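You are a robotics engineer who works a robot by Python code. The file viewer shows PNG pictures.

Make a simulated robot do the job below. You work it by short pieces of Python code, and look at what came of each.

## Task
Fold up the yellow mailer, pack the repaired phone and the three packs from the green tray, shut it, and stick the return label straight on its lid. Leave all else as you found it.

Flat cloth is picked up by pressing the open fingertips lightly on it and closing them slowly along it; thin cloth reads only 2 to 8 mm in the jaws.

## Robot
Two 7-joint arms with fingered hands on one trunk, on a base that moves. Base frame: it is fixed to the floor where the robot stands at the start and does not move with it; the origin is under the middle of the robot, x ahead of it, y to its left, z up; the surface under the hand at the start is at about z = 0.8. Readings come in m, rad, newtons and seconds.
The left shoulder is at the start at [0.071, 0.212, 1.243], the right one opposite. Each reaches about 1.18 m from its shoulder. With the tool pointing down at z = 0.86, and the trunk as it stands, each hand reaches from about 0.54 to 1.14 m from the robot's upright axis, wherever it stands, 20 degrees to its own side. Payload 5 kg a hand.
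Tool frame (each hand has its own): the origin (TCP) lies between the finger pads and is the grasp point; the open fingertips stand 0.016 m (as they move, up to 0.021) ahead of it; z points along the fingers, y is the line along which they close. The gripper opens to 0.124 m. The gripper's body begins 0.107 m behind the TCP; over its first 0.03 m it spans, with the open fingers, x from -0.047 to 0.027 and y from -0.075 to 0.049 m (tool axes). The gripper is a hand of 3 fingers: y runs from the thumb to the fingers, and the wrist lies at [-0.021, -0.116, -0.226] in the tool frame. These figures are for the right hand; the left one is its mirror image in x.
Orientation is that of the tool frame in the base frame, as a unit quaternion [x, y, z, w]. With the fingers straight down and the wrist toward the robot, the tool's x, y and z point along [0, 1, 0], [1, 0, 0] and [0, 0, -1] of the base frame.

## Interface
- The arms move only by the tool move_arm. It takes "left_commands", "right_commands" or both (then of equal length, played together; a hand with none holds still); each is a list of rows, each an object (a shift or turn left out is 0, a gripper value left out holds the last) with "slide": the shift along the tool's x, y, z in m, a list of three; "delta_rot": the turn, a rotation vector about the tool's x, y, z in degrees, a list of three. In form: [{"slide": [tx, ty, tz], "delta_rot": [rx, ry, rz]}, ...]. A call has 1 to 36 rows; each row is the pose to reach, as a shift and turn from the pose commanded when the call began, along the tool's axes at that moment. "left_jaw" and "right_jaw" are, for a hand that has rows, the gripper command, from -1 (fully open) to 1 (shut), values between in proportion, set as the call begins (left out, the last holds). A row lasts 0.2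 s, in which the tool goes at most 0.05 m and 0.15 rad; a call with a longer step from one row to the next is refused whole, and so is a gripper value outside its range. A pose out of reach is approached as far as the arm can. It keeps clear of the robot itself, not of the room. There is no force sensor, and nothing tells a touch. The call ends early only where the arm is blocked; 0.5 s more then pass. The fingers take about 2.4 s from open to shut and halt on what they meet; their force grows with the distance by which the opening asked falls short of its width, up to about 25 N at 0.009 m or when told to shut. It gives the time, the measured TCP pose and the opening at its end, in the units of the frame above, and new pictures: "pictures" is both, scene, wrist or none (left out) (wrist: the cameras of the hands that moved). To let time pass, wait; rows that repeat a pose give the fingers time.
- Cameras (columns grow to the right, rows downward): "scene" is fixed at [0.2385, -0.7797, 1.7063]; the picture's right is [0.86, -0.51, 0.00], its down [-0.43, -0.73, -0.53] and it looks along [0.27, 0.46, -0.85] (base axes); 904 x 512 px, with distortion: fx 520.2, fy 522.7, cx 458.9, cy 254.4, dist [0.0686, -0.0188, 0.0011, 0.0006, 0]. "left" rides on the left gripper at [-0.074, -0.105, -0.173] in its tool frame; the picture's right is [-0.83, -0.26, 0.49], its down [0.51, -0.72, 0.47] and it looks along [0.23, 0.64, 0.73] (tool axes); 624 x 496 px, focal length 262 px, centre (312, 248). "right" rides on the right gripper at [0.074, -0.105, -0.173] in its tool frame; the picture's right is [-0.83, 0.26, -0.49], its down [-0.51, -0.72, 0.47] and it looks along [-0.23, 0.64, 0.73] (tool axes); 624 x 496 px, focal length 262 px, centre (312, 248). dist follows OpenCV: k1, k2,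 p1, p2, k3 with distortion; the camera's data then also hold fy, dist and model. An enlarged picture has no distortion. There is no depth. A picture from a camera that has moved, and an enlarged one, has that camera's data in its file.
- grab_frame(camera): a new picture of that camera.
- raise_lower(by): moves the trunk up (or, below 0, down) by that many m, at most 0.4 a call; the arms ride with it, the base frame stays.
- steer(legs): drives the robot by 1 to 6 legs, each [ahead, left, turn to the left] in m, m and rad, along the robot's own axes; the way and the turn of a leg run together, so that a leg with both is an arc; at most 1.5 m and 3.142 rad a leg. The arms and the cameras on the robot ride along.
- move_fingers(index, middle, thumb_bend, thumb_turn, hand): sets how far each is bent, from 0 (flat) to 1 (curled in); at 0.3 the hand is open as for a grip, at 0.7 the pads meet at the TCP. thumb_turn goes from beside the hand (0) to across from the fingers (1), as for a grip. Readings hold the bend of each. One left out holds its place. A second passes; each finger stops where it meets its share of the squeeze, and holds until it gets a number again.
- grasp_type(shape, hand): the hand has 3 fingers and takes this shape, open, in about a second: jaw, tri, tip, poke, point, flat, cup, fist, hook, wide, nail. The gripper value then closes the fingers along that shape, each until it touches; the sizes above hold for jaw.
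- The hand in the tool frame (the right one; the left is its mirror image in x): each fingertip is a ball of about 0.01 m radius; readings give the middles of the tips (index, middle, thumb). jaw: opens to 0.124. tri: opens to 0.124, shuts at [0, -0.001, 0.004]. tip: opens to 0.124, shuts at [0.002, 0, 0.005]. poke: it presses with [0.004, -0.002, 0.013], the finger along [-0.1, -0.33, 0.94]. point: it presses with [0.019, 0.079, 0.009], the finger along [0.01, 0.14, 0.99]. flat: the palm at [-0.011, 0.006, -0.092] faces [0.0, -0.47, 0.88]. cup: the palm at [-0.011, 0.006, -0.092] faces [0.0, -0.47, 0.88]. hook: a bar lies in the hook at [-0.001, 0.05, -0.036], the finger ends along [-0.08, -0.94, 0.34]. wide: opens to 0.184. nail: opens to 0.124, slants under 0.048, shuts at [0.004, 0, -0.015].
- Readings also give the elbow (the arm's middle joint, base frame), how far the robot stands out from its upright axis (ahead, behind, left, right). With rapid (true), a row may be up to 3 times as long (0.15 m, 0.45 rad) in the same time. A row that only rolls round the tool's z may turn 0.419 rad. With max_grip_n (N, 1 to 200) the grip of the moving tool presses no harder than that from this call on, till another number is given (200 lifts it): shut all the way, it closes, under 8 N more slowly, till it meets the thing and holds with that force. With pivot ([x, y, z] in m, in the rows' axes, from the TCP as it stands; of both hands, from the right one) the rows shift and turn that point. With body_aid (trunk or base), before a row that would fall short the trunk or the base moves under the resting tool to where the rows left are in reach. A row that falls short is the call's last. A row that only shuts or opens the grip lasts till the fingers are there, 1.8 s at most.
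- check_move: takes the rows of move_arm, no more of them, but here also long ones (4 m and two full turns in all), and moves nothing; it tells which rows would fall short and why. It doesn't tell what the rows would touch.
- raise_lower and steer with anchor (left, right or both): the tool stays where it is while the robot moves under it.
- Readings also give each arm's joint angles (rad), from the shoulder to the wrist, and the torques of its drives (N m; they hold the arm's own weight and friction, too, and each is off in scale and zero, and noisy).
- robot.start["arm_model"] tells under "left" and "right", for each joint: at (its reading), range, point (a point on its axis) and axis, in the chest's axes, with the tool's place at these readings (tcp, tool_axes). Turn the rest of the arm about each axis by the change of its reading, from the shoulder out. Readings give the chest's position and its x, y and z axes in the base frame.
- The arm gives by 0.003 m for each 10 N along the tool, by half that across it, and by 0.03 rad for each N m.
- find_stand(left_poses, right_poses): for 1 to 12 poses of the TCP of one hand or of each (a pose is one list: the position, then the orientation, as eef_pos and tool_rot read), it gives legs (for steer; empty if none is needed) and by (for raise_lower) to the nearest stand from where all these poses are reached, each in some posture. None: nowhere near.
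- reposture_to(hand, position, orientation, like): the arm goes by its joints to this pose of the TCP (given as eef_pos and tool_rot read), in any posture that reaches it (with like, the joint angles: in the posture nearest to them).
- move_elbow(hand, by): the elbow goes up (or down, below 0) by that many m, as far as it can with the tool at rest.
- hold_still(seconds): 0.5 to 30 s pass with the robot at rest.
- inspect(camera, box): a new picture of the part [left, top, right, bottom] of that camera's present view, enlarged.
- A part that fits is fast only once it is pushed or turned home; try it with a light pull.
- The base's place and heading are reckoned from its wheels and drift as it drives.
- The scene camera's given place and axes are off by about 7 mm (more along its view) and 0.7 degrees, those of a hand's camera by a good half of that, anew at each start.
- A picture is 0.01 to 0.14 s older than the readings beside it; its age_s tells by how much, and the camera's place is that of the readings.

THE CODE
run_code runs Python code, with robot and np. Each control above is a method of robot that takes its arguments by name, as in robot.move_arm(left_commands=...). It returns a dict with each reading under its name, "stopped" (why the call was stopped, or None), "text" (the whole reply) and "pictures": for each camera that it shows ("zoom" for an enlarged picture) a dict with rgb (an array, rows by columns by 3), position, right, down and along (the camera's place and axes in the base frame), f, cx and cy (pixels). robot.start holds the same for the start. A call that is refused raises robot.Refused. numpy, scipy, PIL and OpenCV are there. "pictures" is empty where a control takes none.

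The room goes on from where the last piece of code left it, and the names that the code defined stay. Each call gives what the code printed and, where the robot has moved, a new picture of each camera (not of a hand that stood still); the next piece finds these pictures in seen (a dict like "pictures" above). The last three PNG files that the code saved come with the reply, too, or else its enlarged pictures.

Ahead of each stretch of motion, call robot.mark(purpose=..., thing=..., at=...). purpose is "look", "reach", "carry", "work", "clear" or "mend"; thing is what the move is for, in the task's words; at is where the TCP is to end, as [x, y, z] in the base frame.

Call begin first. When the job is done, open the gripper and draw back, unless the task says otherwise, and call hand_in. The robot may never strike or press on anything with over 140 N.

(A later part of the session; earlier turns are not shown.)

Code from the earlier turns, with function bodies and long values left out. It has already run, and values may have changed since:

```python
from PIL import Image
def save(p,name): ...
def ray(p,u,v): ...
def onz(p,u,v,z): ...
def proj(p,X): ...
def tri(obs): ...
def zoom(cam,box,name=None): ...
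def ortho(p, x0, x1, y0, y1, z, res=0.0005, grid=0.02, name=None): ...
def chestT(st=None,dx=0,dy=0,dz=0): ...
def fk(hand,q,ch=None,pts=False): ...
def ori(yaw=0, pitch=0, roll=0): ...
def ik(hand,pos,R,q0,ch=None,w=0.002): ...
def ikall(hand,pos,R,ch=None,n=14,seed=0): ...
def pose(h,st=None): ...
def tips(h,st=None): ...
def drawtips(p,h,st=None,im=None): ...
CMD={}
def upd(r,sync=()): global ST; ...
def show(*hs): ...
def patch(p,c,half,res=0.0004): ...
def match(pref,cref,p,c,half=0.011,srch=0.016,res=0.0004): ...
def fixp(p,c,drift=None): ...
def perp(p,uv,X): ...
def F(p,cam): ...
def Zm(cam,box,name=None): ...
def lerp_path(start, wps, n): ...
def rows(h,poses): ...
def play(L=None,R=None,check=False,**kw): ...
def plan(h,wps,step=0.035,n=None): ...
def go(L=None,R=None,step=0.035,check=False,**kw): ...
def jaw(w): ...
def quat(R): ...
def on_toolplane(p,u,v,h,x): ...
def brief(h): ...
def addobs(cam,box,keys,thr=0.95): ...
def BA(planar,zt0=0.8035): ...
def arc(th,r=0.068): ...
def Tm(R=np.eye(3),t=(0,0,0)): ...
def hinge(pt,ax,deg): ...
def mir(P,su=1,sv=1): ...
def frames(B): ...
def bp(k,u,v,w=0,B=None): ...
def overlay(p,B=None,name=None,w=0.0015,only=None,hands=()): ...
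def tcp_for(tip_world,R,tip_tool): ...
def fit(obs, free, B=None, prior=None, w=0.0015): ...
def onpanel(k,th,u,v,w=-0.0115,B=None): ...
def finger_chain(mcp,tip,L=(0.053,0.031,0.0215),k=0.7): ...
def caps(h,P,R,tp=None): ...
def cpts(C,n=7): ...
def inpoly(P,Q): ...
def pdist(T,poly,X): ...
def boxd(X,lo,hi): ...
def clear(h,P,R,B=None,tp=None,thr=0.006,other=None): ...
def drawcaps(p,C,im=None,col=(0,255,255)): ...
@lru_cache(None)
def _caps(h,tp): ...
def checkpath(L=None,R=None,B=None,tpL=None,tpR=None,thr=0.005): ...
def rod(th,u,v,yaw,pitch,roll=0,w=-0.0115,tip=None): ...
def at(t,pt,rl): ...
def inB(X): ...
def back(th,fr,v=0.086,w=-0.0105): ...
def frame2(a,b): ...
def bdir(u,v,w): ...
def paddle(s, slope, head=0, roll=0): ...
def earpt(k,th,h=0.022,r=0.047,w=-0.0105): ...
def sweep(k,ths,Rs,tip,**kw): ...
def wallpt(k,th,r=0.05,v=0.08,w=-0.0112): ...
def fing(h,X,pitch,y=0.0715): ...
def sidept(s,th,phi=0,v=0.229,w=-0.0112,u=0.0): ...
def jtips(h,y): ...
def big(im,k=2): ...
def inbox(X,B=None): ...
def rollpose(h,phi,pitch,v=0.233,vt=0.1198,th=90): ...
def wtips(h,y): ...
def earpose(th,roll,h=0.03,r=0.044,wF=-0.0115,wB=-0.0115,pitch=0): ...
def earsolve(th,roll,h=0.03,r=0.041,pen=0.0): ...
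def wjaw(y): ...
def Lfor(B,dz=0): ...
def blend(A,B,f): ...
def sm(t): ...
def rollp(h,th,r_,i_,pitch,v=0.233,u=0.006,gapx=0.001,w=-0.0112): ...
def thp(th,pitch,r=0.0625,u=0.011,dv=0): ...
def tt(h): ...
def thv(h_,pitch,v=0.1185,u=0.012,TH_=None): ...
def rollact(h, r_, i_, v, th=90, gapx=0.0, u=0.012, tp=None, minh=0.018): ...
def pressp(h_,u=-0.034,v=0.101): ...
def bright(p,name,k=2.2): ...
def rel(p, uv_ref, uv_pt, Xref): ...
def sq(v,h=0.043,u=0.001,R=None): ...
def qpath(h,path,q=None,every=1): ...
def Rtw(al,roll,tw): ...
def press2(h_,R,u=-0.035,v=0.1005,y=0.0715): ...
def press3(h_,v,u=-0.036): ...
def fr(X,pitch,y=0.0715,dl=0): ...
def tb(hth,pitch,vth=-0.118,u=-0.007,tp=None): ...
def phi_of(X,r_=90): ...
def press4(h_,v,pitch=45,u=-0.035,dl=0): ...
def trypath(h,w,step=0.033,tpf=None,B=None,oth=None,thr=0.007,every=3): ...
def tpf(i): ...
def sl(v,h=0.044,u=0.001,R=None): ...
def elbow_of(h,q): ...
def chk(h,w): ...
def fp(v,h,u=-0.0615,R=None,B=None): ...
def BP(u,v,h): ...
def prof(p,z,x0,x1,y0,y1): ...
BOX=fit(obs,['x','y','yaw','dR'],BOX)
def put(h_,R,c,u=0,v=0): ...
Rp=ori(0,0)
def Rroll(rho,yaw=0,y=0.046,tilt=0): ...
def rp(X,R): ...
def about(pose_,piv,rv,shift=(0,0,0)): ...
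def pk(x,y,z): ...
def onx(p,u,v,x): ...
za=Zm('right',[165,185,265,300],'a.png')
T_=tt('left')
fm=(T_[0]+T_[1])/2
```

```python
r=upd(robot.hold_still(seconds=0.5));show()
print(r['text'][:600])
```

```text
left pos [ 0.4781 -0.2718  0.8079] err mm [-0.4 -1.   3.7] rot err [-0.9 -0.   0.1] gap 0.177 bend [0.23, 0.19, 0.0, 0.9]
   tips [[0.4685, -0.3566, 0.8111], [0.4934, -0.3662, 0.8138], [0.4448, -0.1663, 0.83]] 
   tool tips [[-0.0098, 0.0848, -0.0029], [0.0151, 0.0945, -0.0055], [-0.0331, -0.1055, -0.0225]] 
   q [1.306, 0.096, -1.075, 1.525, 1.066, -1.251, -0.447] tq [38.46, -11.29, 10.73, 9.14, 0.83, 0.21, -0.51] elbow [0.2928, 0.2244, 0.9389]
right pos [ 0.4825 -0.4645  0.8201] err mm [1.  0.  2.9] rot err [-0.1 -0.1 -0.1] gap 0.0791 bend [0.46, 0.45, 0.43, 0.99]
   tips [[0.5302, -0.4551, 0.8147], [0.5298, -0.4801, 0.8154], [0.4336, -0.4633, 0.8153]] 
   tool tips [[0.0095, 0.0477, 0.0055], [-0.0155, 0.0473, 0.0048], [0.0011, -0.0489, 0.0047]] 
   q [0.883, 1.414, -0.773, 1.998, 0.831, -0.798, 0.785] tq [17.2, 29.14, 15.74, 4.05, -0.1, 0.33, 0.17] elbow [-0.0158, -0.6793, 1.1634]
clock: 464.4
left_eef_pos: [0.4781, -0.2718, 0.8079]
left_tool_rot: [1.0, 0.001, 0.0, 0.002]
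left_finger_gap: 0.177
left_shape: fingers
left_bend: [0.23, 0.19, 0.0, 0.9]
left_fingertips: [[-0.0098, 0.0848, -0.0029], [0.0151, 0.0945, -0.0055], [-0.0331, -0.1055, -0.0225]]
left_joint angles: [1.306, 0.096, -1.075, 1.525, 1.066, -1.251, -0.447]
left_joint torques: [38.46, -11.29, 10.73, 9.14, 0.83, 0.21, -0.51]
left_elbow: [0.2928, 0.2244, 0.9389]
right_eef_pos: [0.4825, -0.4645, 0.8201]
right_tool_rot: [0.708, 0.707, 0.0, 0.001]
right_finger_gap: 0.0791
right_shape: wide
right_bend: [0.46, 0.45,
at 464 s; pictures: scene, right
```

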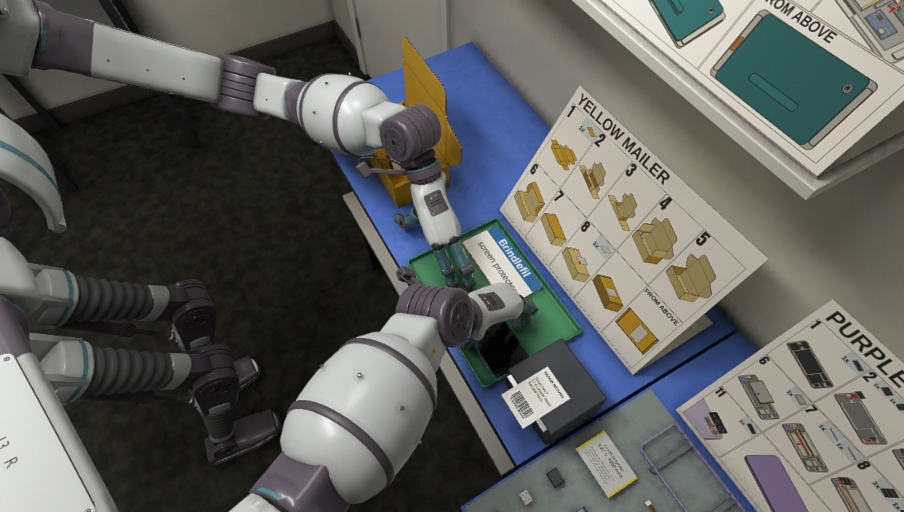

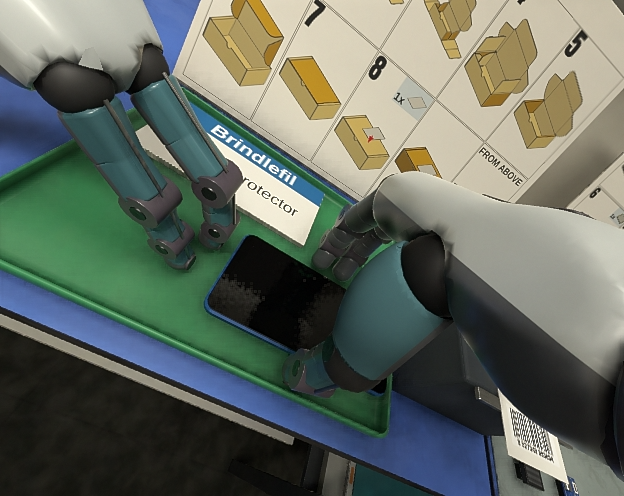

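```python
fm=np.array([0.003,0.095,-0.008]);RK=ori(-90,5)
r=play(plan('left',[pk(0.4815,-0.366,0.831)],n=2),None)
r=upd(robot.move_fingers(index=0.2,middle=0.2,thumb_turn=0.45,hand='left'));show('left')
r=upd(robot.hold_still(seconds=0.5));show('left')
T_=tt('left');fm=(T_[0]+T_[1])/2;print(fm)
for pit in(10,13,16):
    RK=ori(-90,pit);P,R=pk(0.4815,-0.376,0.8140)
    print(pit,(P+T_@R.T).round(4).tolist(),clear('left',P,R,BOX,T_,0.012,caps('right',*CMD['right'])))
za=Zm('right',[150,170,265,300],'a.png');print(proj(za,tips('left')[:2]).round(0))
```

```text
left pos [ 0.4789 -0.2724  0.8135] err mm [ 0.4 -0.3 -1.3] rot err [0.4 0.1 0.1] gap 0.1873 bend [0.2, 0.21, 0.0, 0.67]
   tips [[0.4696, -0.3614, 0.8251], [0.4944, -0.3646, 0.8198], [0.4059, -0.1692, 0.8452]] 
   tool tips [[-0.0095, 0.0896, -0.0044], [0.0153, 0.0924, 0.0011], [-0.0729, -0.1005, -0.0397]] 
   q [1.278, 0.115, -1.044, 1.552, 1.093, -1.203, -0.476] tq [40.38, -12.97, 13.99, 12.08, 1.37, 1.52, -0.05] elbow [0.2847, 0.2382, 0.9299]
left pos [ 0.4789 -0.2724  0.8135] err mm [ 0.4 -0.3 -1.3] rot err [0.4 0.1 0.1] gap 0.1898 bend [0.19, 0.2, 0.0, 0.62]
   tips [[0.4681, -0.3622, 0.8256], [0.4944, -0.3648, 0.8202], [0.3984, -0.1713, 0.8502]] 
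   tool tips [[-0.011, 0.0905, -0.0049], [0.0153, 0.0927, 0.0007], [-0.0804, -0.098, -0.0445]] 
   q [1.278, 0.115, -1.044, 1.552, 1.093, -1.203, -0.476] tq [41.98, -13.16, 14.5, 12.46, 1.34, 1.54, -0.41] elbow [0.2847, 0.2382, 0.9299]
[ 0.0022  0.0916 -0.0021]
10 [[0.4683, -0.3744, 0.8166], [0.4946, -0.3776, 0.8114], [0.3989, -0.1819, 0.8228]] {'idx3~table': 5.8, 'mid3~table': 0.6}
13 [[0.4683, -0.3743, 0.8165], [0.4946, -0.3777, 0.8115], [0.3989, -0.1817, 0.8127]] {'idx3~table': 5.7, 'mid3~table': 0.7, 'th3~table': 2.4}
16 [[0.4683, -0.3742, 0.8164], [0.4946, -0.3778, 0.8116], [0.3989, -0.1821, 0.8025]] {'idx3~table': 5.6, 'mid3~table': 0.8, 'th3~table': -5.4}
[[245. 311.]
 [331. 232.]]
at 467 s; pictures: scene, right, left, a.png
```

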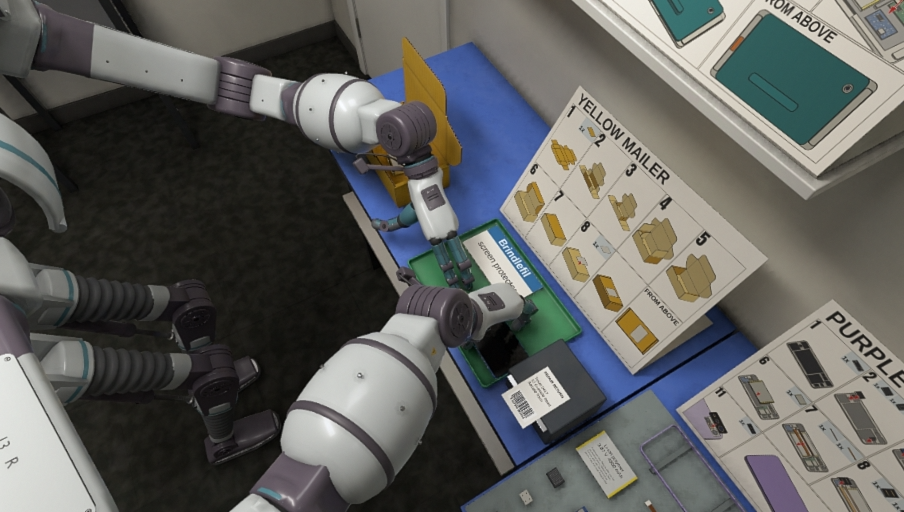

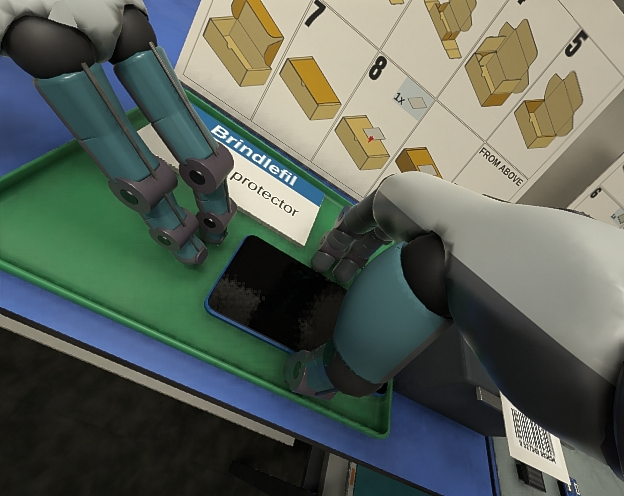

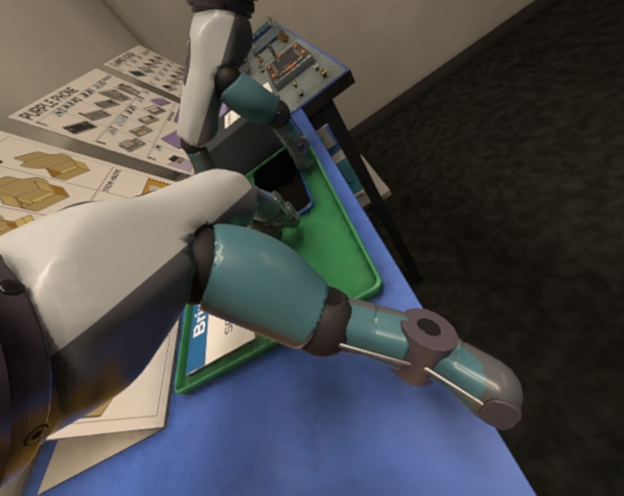

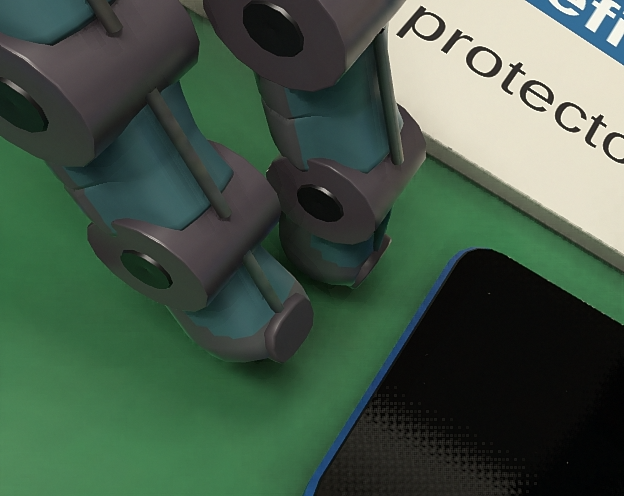

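```python
T0=tips('left')
for nm,a,x in(('iDIP',(147,268),T0[0][0]-0.0115),('mDIP',(320,203),T0[1][0]-0.0115),('mPIP',(272,27),T0[1][0]-0.0115),('mball',(329,235),T0[1][0]),('mnail',(373,262),T0[1][0]),('inail',(291,327),T0[0][0])): print(nm,onx(za,*a,x).round(4))
print(T0.round(4))
zb=Zm('right',[195,200,245,255],'b.png')
```

```text
iDIP [ 0.4566 -0.3508  0.8446]
mDIP [ 0.4829 -0.364   0.8433]
mPIP [ 0.4829 -0.3497  0.8752]
mball [ 0.4944 -0.3648  0.8189]
mnail [ 0.4944 -0.3743  0.8183]
inail [ 0.4681 -0.3702  0.8283]
[[ 0.4681 -0.3622  0.8256]
 [ 0.4944 -0.3648  0.8202]
 [ 0.3984 -0.1713  0.8502]]
at 467 s; pictures: b.png
```

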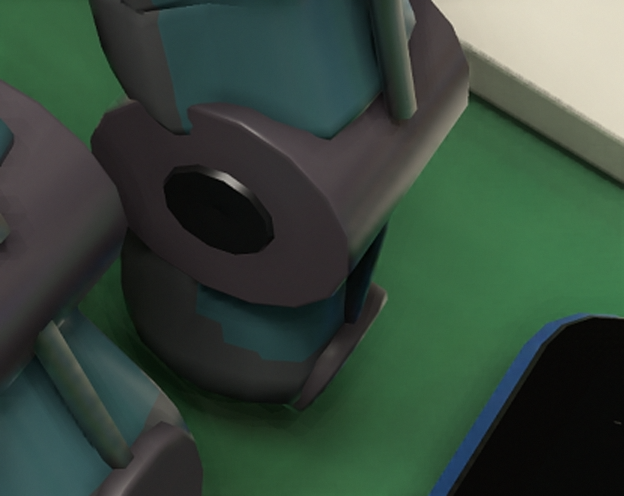

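```python
r=upd(robot.move_fingers(middle=0.16,hand='left'));show('left')
za=Zm('right',[150,170,265,300],'a.png');print(proj(za,tips('left')[:2]).round(0))
```

```text
left pos [ 0.4788 -0.2724  0.8135] err mm [ 0.3 -0.3 -1.3] rot err [0.4 0.1 0.1] gap 0.1953 bend [0.19, 0.16, 0.0, 0.49]
   tips [[0.468, -0.3622, 0.8256], [0.4935, -0.3742, 0.8233], [0.3799, -0.1759, 0.8667]] 
   tool tips [[-0.011, 0.0905, -0.0049], [0.0145, 0.1023, -0.0017], [-0.0988, -0.0921, -0.0606]] 
   q [1.278, 0.115, -1.044, 1.552, 1.093, -1.203, -0.476] tq [41.24, -13.34, 13.88, 11.18, 1.48, 1.39, -0.19] elbow [0.2847, 0.2382, 0.9299]
[[245. 311.]
 [377. 252.]]
at 469 s; pictures: scene, left, a.png
```

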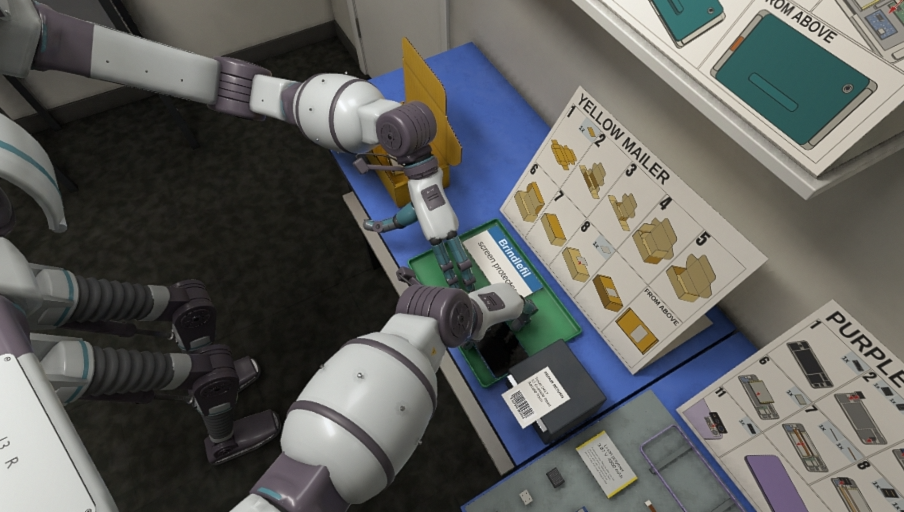

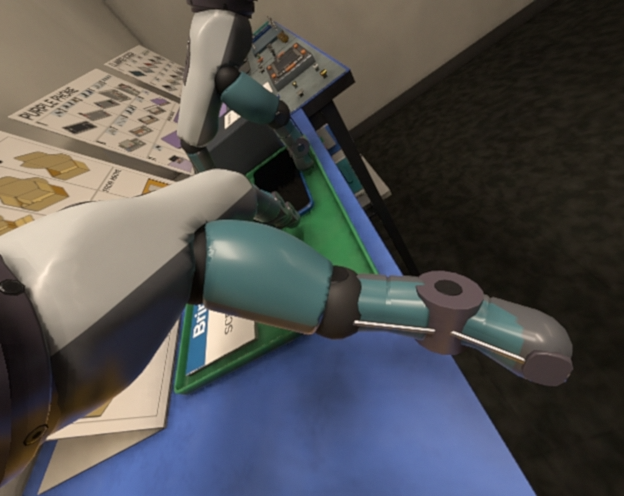

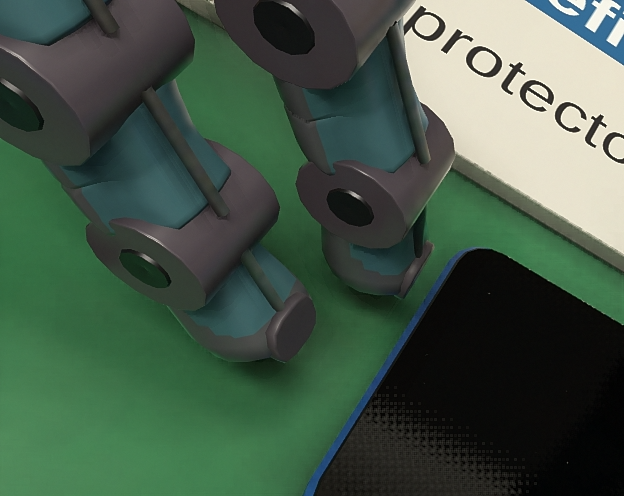

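```python
T_=tt('left');fm=T_[1].copy();RK=ori(-90,14)
print(clear('left',*pk(0.481,-0.38,0.8135),BOX,T_,0.015,caps('right',*CMD['right'])))
PL=plan('left',[pk(0.481,-0.373,0.8185)],n=3)+[pk(0.481,-0.3745,0.8145)]
r=play(PL,None,pictures='wrist');show('left')
za=Zm('right',[150,190,265,310],'a.png');print(proj(za,tips('left')[:2]).round(0))
```

```text
{'idx3~table': 3.0, 'mid3~table': 2.7}
left pos [ 0.4673 -0.2766  0.7874] err mm [ 0.8 -0.9 -0.7] rot err [-0.   0.2  0.1] gap 0.1966 bend [0.19, 0.16, 0.0, 0.43]
   tips [[0.4567, -0.364, 0.8153], [0.4821, -0.3754, 0.8138], [0.3622, -0.1749, 0.8325]] 
   tool tips [[-0.0108, 0.0915, -0.0059], [0.0145, 0.1023, -0.0017], [-0.1051, -0.088, -0.068]] 
   q [1.169, 0.15, -1.002, 1.569, 1.147, -1.058, -0.595] tq [39.65, -13.53, 11.89, 12.02, 1.52, 1.83, -0.13] elbow [0.2506, 0.2551, 0.8937]
[[200. 341.]
 [344. 265.]]
at 470 s; pictures: scene, left, a.png
```

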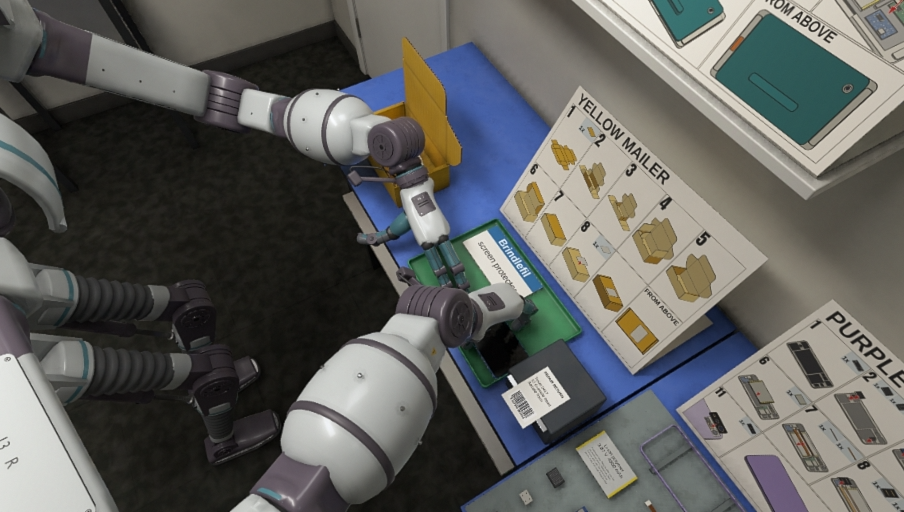

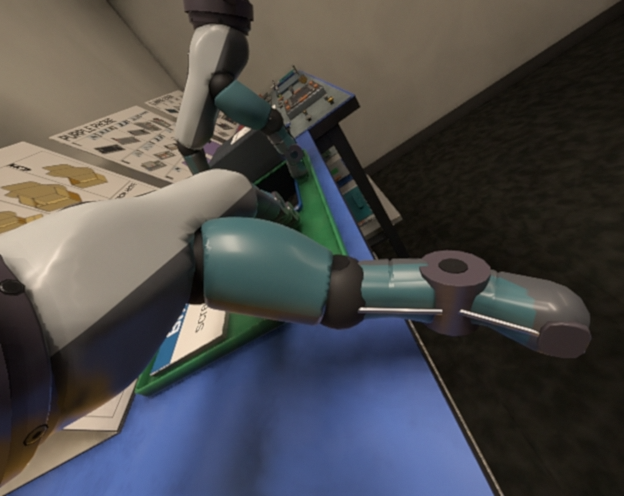

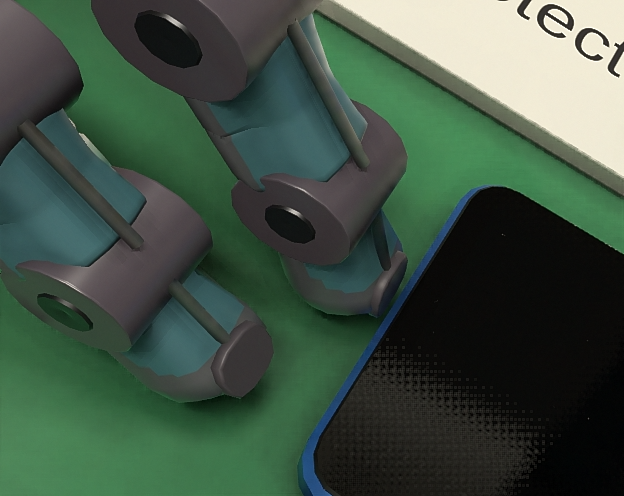

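```python
robot.mark(purpose='work',thing='repaired phone (raise its end with the left nail)',at=pk(0.4805,-0.380,0.829)[0].tolist())
r=play([pk(0.4805,-0.3755,0.8132),pk(0.4805,-0.3785,0.8130),pk(0.4805,-0.3805,0.8130)],None,pictures='wrist');show()
za=Zm('right',[150,190,265,310],'a.png');print(proj(za,tips('left')[:2]).round(0))
```

```text
left pos [ 0.4647 -0.2817  0.7867] err mm [-1.3 -0.   0.1] rot err [-0.3  0.1  0.1] gap 0.1966 bend [0.19, 0.17, 0.0, 0.43]
   tips [[0.4541, -0.369, 0.815], [0.4806, -0.3777, 0.8136], [0.3595, -0.1799, 0.8312]] 
   tool tips [[-0.0108, 0.0915, -0.0059], [0.0157, 0.0997, -0.0025], [-0.1051, -0.088, -0.068]] 
   q [1.168, 0.143, -1.004, 1.564, 1.143, -1.052, -0.595] tq [38.51, -15.84, 12.57, 13.98, 1.93, 1.92, -0.04] elbow [0.2479, 0.249, 0.8928]
right pos [ 0.4837 -0.4659  0.8202] err mm [ 2.2 -1.4  3. ] rot err [ 0.1 -0.2  0. ] gap 0.0716 bend [0.48, 0.47, 0.47, 0.99]
   tips [[0.5273, -0.4569, 0.8161], [0.53, -0.4819, 0.8151], [0.4346, -0.4654, 0.817]] 
   tool tips [[0.009, 0.0436, 0.0043], [-0.016, 0.0463, 0.0053], [0.0005, -0.0491, 0.003]] 
   q [0.881, 1.414, -0.773, 1.998, 0.827, -0.792, 0.787] tq [17.87, 29.72, 15.09, 5.08, -0.17, 0.22, 0.18] elbow [-0.0158, -0.6793, 1.1634]
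[[220. 370.]
 [351. 278.]]
at 471 s; pictures: scene, left, a.png
```

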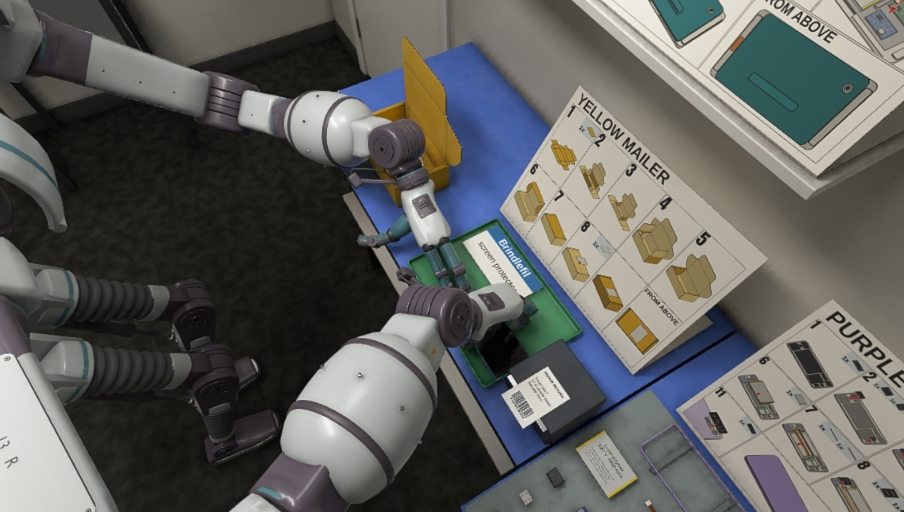

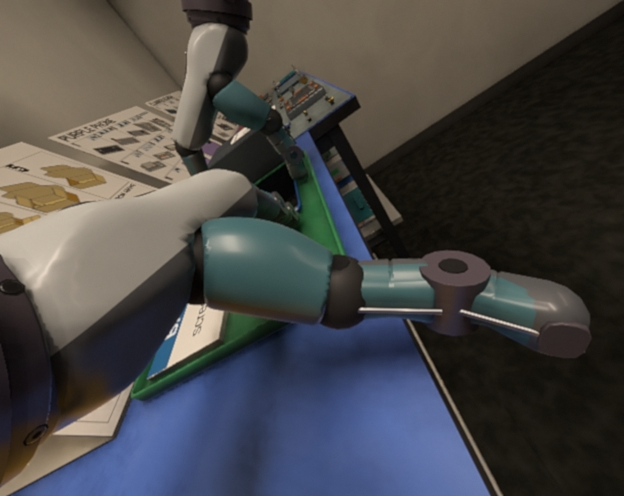

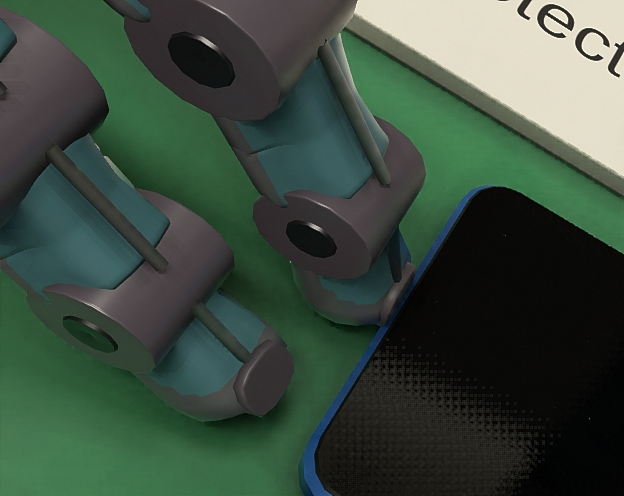

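```python
RK=ori(-90,16)
Pr=(np.array([0.481,-0.4645,0.8185]),Rp)
PL=[pk(0.481,-0.3812,0.8130)]*2+[pk(0.481,y_,z_) for y_,z_ in((-0.3815,0.8155),(-0.3817,0.819),(-0.382,0.8235),(-0.3823,0.829))]
r=play(PL,[Pr]*len(PL),right_jaw=wjaw(0.0505),pictures='both');show()
za=Zm('right',[150,190,300,340],'a.png');zl=Zm('left',[230,140,340,240],'l.png')
```

```text
left pos [ 0.4668 -0.2857  0.7989] err mm [ 0.3 -1.3 -0.3] rot err [0.1 0.3 0.2] gap 0.1966 bend [0.19, 0.15, 0.0, 0.43]
   tips [[0.4564, -0.3721, 0.8296], [0.4829, -0.3841, 0.8298], [0.3615, -0.1828, 0.8407]] 
   tool tips [[-0.0108, 0.0915, -0.0059], [0.0156, 0.1032, -0.0029], [-0.1051, -0.088, -0.068]] 
   q [1.176, 0.147, -0.998, 1.576, 1.164, -1.042, -0.59] tq [39.04, -13.4, 12.32, 13.0, 1.85, 1.67, -0.07] elbow [0.2513, 0.2514, 0.8941]
right pos [ 0.4823 -0.4651  0.8196] err mm [ 1.3 -0.6  1.1] rot err [-0.1 -0.4  0.2] gap 0.082 bend [0.44, 0.44, 0.43, 0.99]
   tips [[0.5323, -0.4556, 0.8144], [0.5336, -0.4804, 0.8157], [0.43, -0.4642, 0.8148]] 
   tool tips [[0.0094, 0.05, 0.0055], [-0.0154, 0.0512, 0.0043], [0.0011, -0.0523, 0.0044]] 
   q [0.883, 1.419, -0.771, 2.002, 0.829, -0.792, 0.787] tq [16.34, 30.47, 15.06, 4.99, -0.12, 0.18, 0.28] elbow [-0.0151, -0.6815, 1.1674]
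at 473 s; pictures: scene, right, left, a.png, l.png
```

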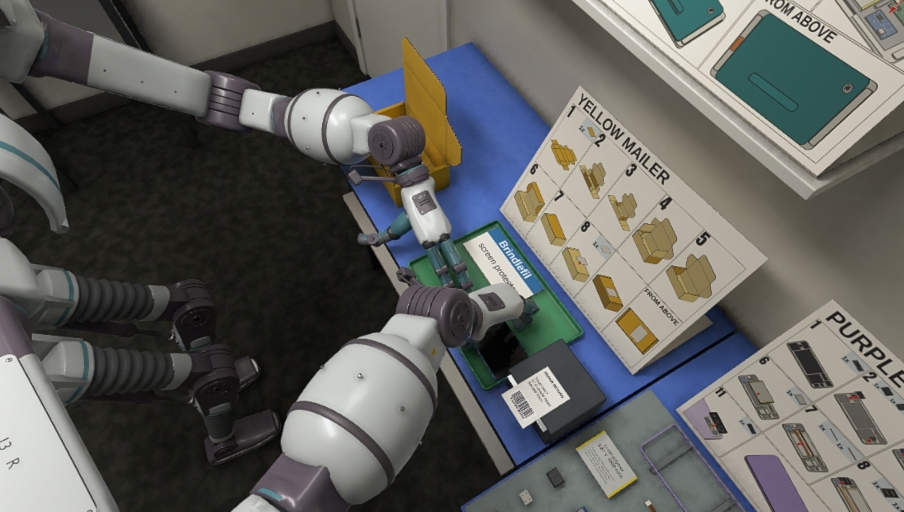

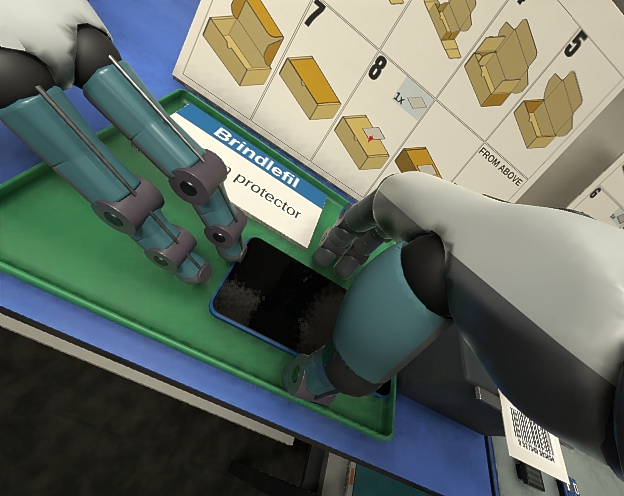

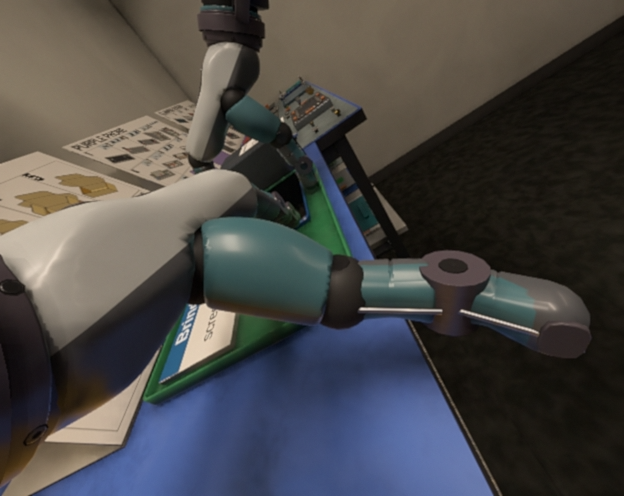

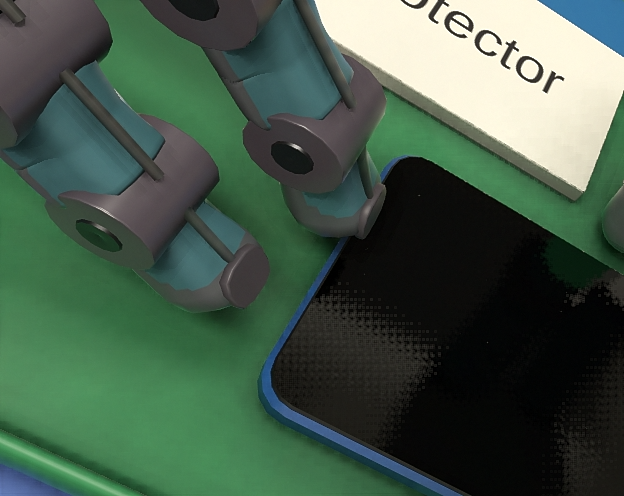

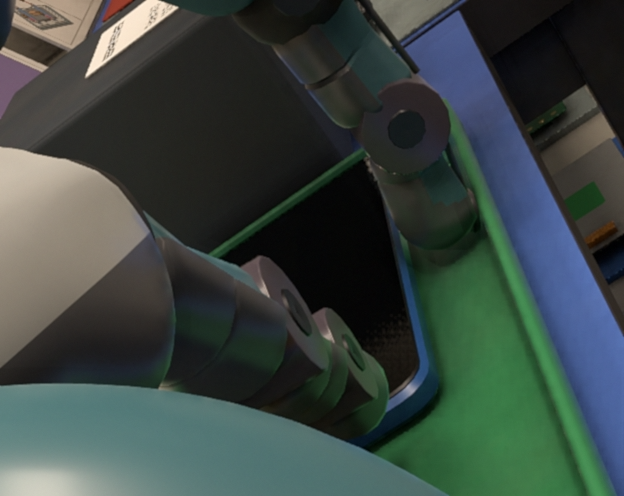

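```python
z2=Zm('right',[100,130,480,460],'r2.png')
a=ortho(z2,0.405,0.645,-0.58,-0.30,0.811,res=0.0004,grid=0.01);Image.fromarray(a).save('o.png')
zs1=Zm('scene',[470,335,600,400],'s.png')
zb=Zm('right',[370,350,450,450],'b.png')
```

```text
at 473 s; pictures: o.png, s.png, b.png
```

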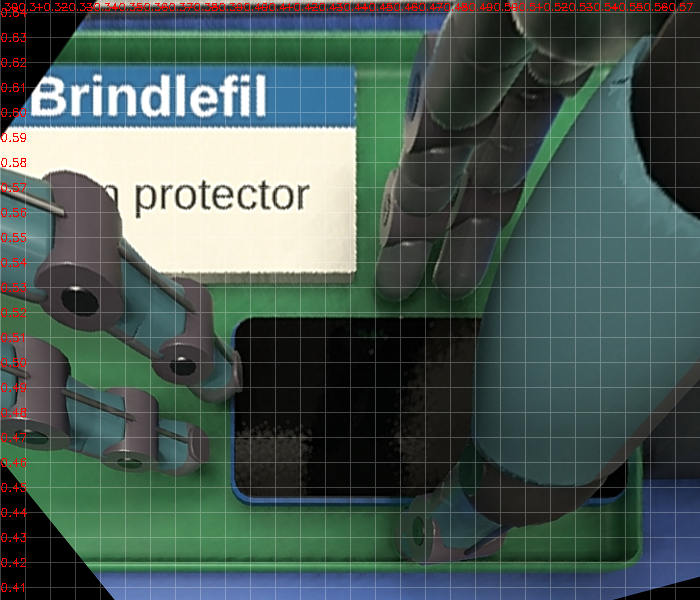

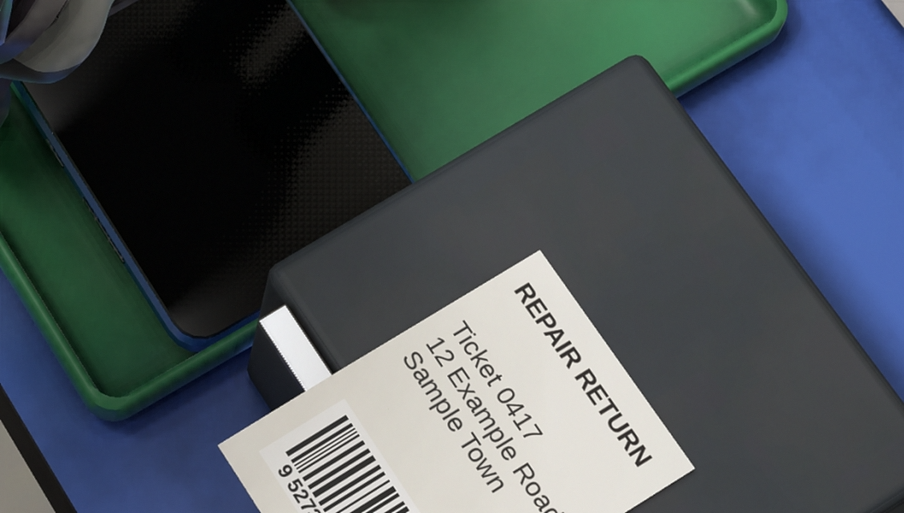

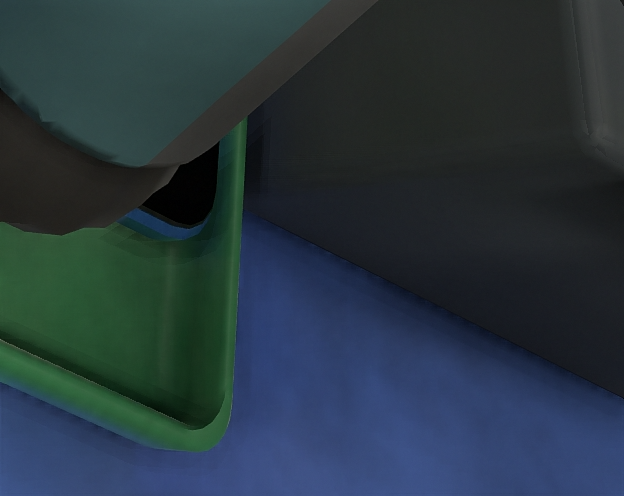

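```python
RK=ori(-90,16)
Pr=(np.array([0.481,-0.467,0.8158]),Rp)
PL=[pk(0.481,y_,z_) for y_,z_ in((-0.378,0.826),(-0.377,0.818),(-0.3785,0.8132),(-0.382,0.8128),(-0.3855,0.8128),(-0.3875,0.8128))]
PR=[(np.array([0.481,-0.467,0.8185]),Rp)]+[Pr]*5
r=play(PL,PR,pictures='both');show()
za=Zm('right',[150,190,300,340],'a.png');z2=Zm('right',[100,130,480,460],'r2.png')
a=ortho(z2,0.405,0.645,-0.58,-0.30,0.811,res=0.0004,grid=0.01);Image.fromarray(a).save('o.png')
```

```text
left pos [ 0.4672 -0.2886  0.7852] err mm [0.7 1.  2.2] rot err [-0.4 -0.1  0.1] gap 0.1959 bend [0.2, 0.17, 0.0, 0.43]
   tips [[0.4566, -0.3734, 0.8153], [0.4821, -0.3838, 0.8147], [0.3618, -0.1852, 0.8253]] 
   tool tips [[-0.0107, 0.0898, -0.0049], [0.0147, 0.0997, -0.0013], [-0.1051, -0.088, -0.068]] 
   q [1.162, 0.138, -1.002, 1.548, 1.166, -1.016, -0.627] tq [37.27, -16.11, 10.84, 15.01, 1.76, 2.37, -0.01] elbow [0.2447, 0.2465, 0.8887]
right pos [ 0.483  -0.4662  0.8195] err mm [2.  0.8 3.7] rot err [-0.1 -0.4  0.1] gap 0.0816 bend [0.45, 0.44, 0.43, 0.99]
   tips [[0.5321, -0.4562, 0.8149], [0.5322, -0.4822, 0.8148], [0.4286, -0.4667, 0.8148]] 
   tool tips [[0.0099, 0.0491, 0.0049], [-0.0161, 0.0491, 0.0051], [-0.0004, -0.0544, 0.0043]] 
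   q [0.881, 1.419, -0.77, 1.998, 0.831, -0.789, 0.787] tq [14.19, 29.49, 13.24, 3.84, 0.19, -0.04, 0.07] elbow [-0.0151, -0.6815, 1.1674]
at 474 s; pictures: scene, left, a.png, r2.png, o.png
```

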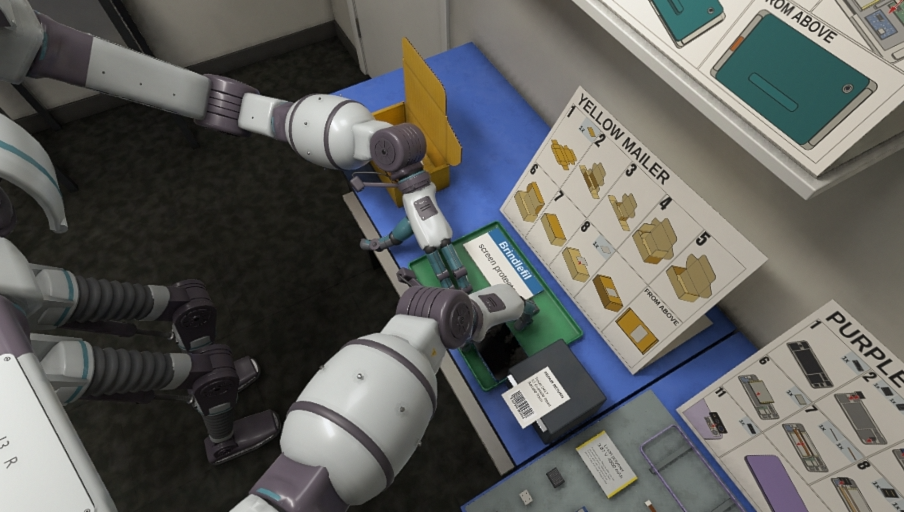

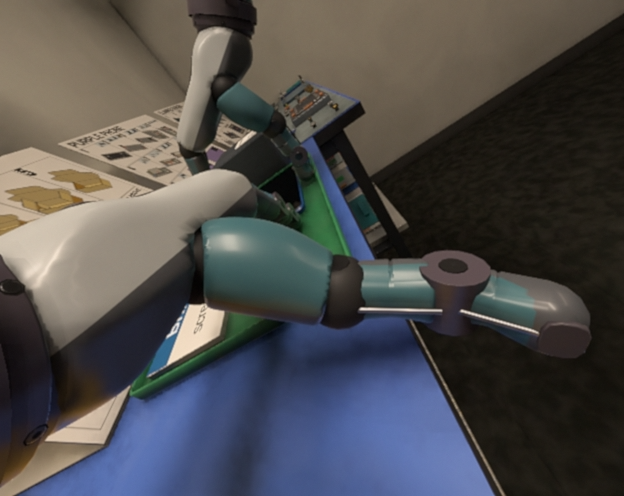

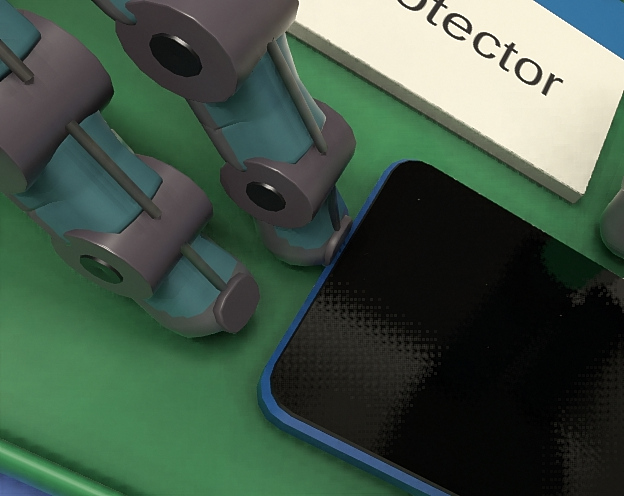

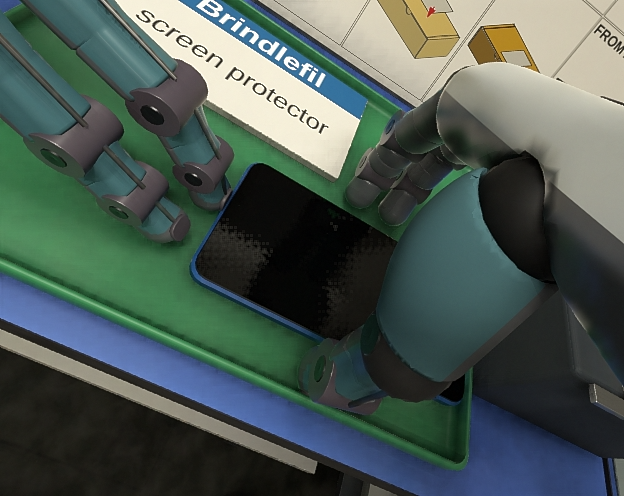

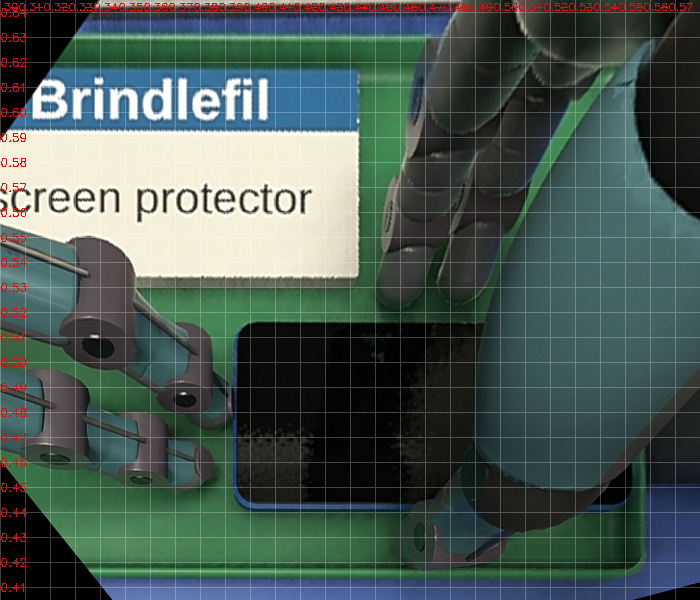

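```python
RK=ori(-90,17)
PL=[pk(0.481,y_,z_) for y_,z_ in((-0.389,0.8138),(-0.3895,0.816),(-0.3897,0.819),(-0.39,0.822),(-0.3902,0.8255),(-0.3905,0.8295))]
r=play(PL,None,pictures='wrist');show()
za=Zm('right',[150,190,300,340],'a.png');zl=Zm('left',[230,140,340,240],'l.png')
```

```text
left pos [ 0.4674 -0.2929  0.7969] err mm [ 0.9  0.3 -1.1] rot err [0.1 0.1 0.2] gap 0.1958 bend [0.2, 0.19, 0.0, 0.43]
   tips [[0.4569, -0.3766, 0.8269], [0.482, -0.3833, 0.8224], [0.362, -0.1893, 0.8366]] 
   tool tips [[-0.0109, 0.0888, -0.0043], [0.0142, 0.094, 0.0019], [-0.1051, -0.088, -0.068]] 
   q [1.169, 0.134, -0.995, 1.564, 1.164, -1.025, -0.606] tq [39.56, -16.98, 10.89, 14.64, 2.12, 2.69, -0.13] elbow [0.2515, 0.2441, 0.8908]
right pos [ 0.4825 -0.4666  0.8195] err mm [1.5 0.4 3.7] rot err [-0.1 -0.2 -0.2] gap 0.0821 bend [0.44, 0.44, 0.43, 0.99]
   tips [[0.5316, -0.4568, 0.8148], [0.5329, -0.483, 0.8164], [0.4293, -0.4661, 0.815]] 
   tool tips [[0.0099, 0.0491, 0.0049], [-0.0163, 0.0504, 0.0033], [0.0004, -0.0532, 0.0043]] 
   q [0.881, 1.421, -0.77, 1.998, 0.833, -0.792, 0.787] tq [14.92, 28.53, 13.27, 4.2, -0.07, 0.13, 0.36] elbow [-0.0145, -0.6827, 1.167]
at 476 s; pictures: scene, left, a.png, l.png
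```

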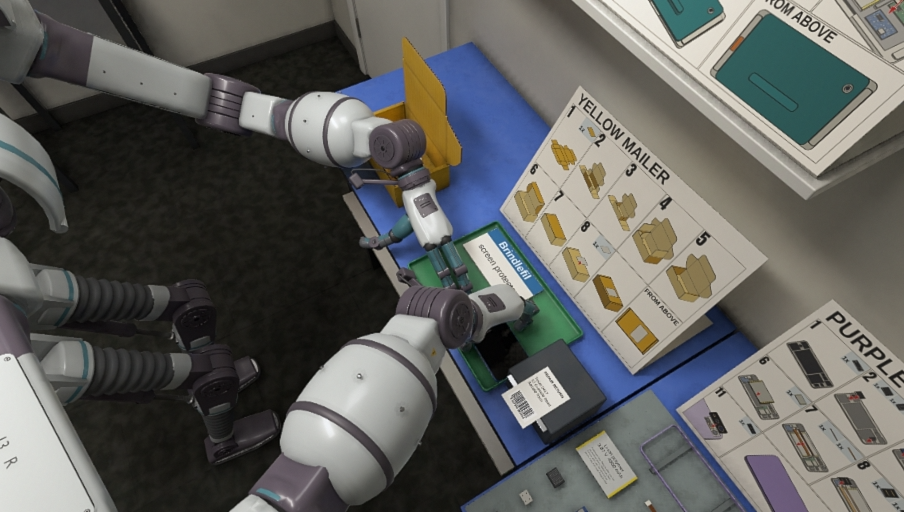

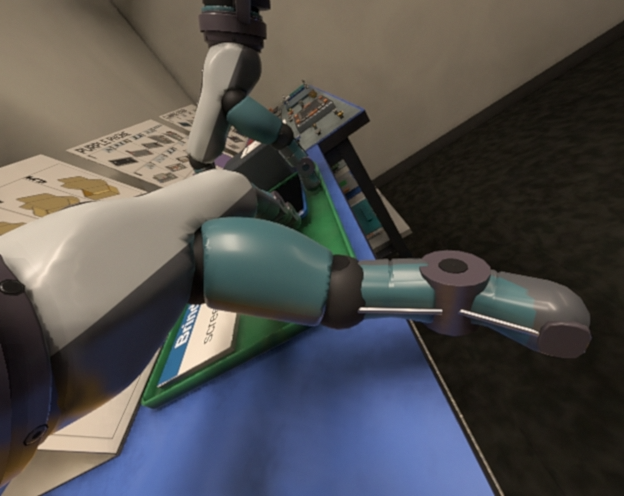

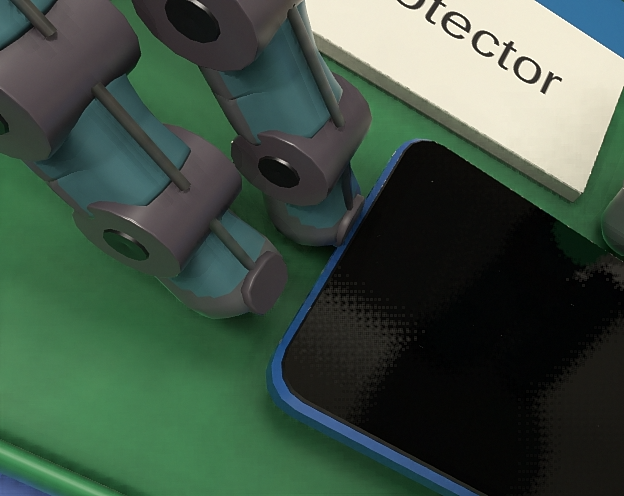

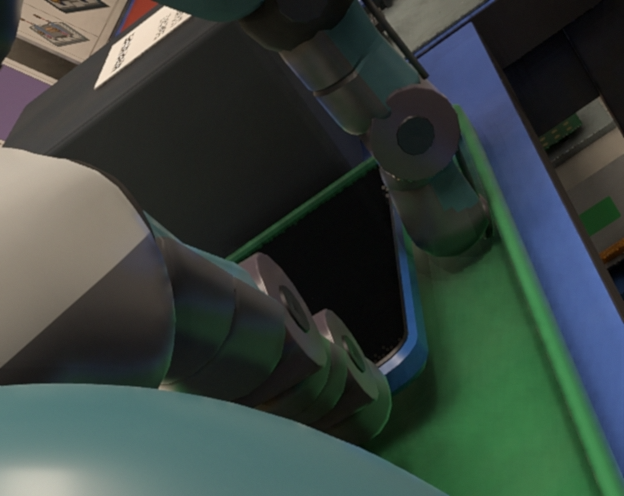

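```python
X0=onz(za,470,189,0.812);print('ref',X0)
print('now',onx(za,470,166,X0[0]))
PL=[pk(0.481,y_,z_) for y_,z_ in((-0.3907,0.832),(-0.3909,0.835),(-0.3912,0.838))]
r=play(PL,None,pictures='wrist');show()
za=Zm('right',[150,190,300,340],'a.png');zl=Zm('left',[230,140,340,240],'l.png')
```

```text
ref [ 0.5142 -0.4151  0.812 ]
now [ 0.5142 -0.4115  0.8202]
left pos [ 0.4678 -0.2943  0.8041] err mm [ 1.3 -0.4 -2.4] rot err [0.1 0.3 0.3] gap 0.1958 bend [0.2, 0.19, 0.0, 0.43]
   tips [[0.4575, -0.3781, 0.8341], [0.4827, -0.3849, 0.8301], [0.3623, -0.1909, 0.8441]] 
   tool tips [[-0.0109, 0.0888, -0.0043], [0.0143, 0.0943, 0.0014], [-0.1051, -0.088, -0.068]] 
   q [1.178, 0.133, -0.993, 1.571, 1.164, -1.033, -0.592] tq [39.94, -16.34, 10.06, 14.04, 1.98, 2.13, -0.09] elbow [0.2515, 0.2448, 0.8932]
right pos [ 0.4826 -0.4666  0.8195] err mm [1.6 0.4 3.7] rot err [-0.1 -0.4 -0.2] gap 0.0811 bend [0.45, 0.44, 0.43, 0.99]
   tips [[0.5302, -0.4583, 0.8153], [0.5323, -0.4823, 0.8153], [0.4294, -0.4661, 0.8148]] 
   tool tips [[0.0084, 0.0475, 0.0045], [-0.0156, 0.0497, 0.0046], [0.0004, -0.0532, 0.0043]] 
   q [0.88, 1.421, -0.77, 1.998, 0.829, -0.791, 0.787] tq [15.96, 26.91, 13.26, 3.74, 0.13, 0.18, 0.14] elbow [-0.0145, -0.6827, 1.167]
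at 477 s; pictures: scene, left, a.png, l.png
```

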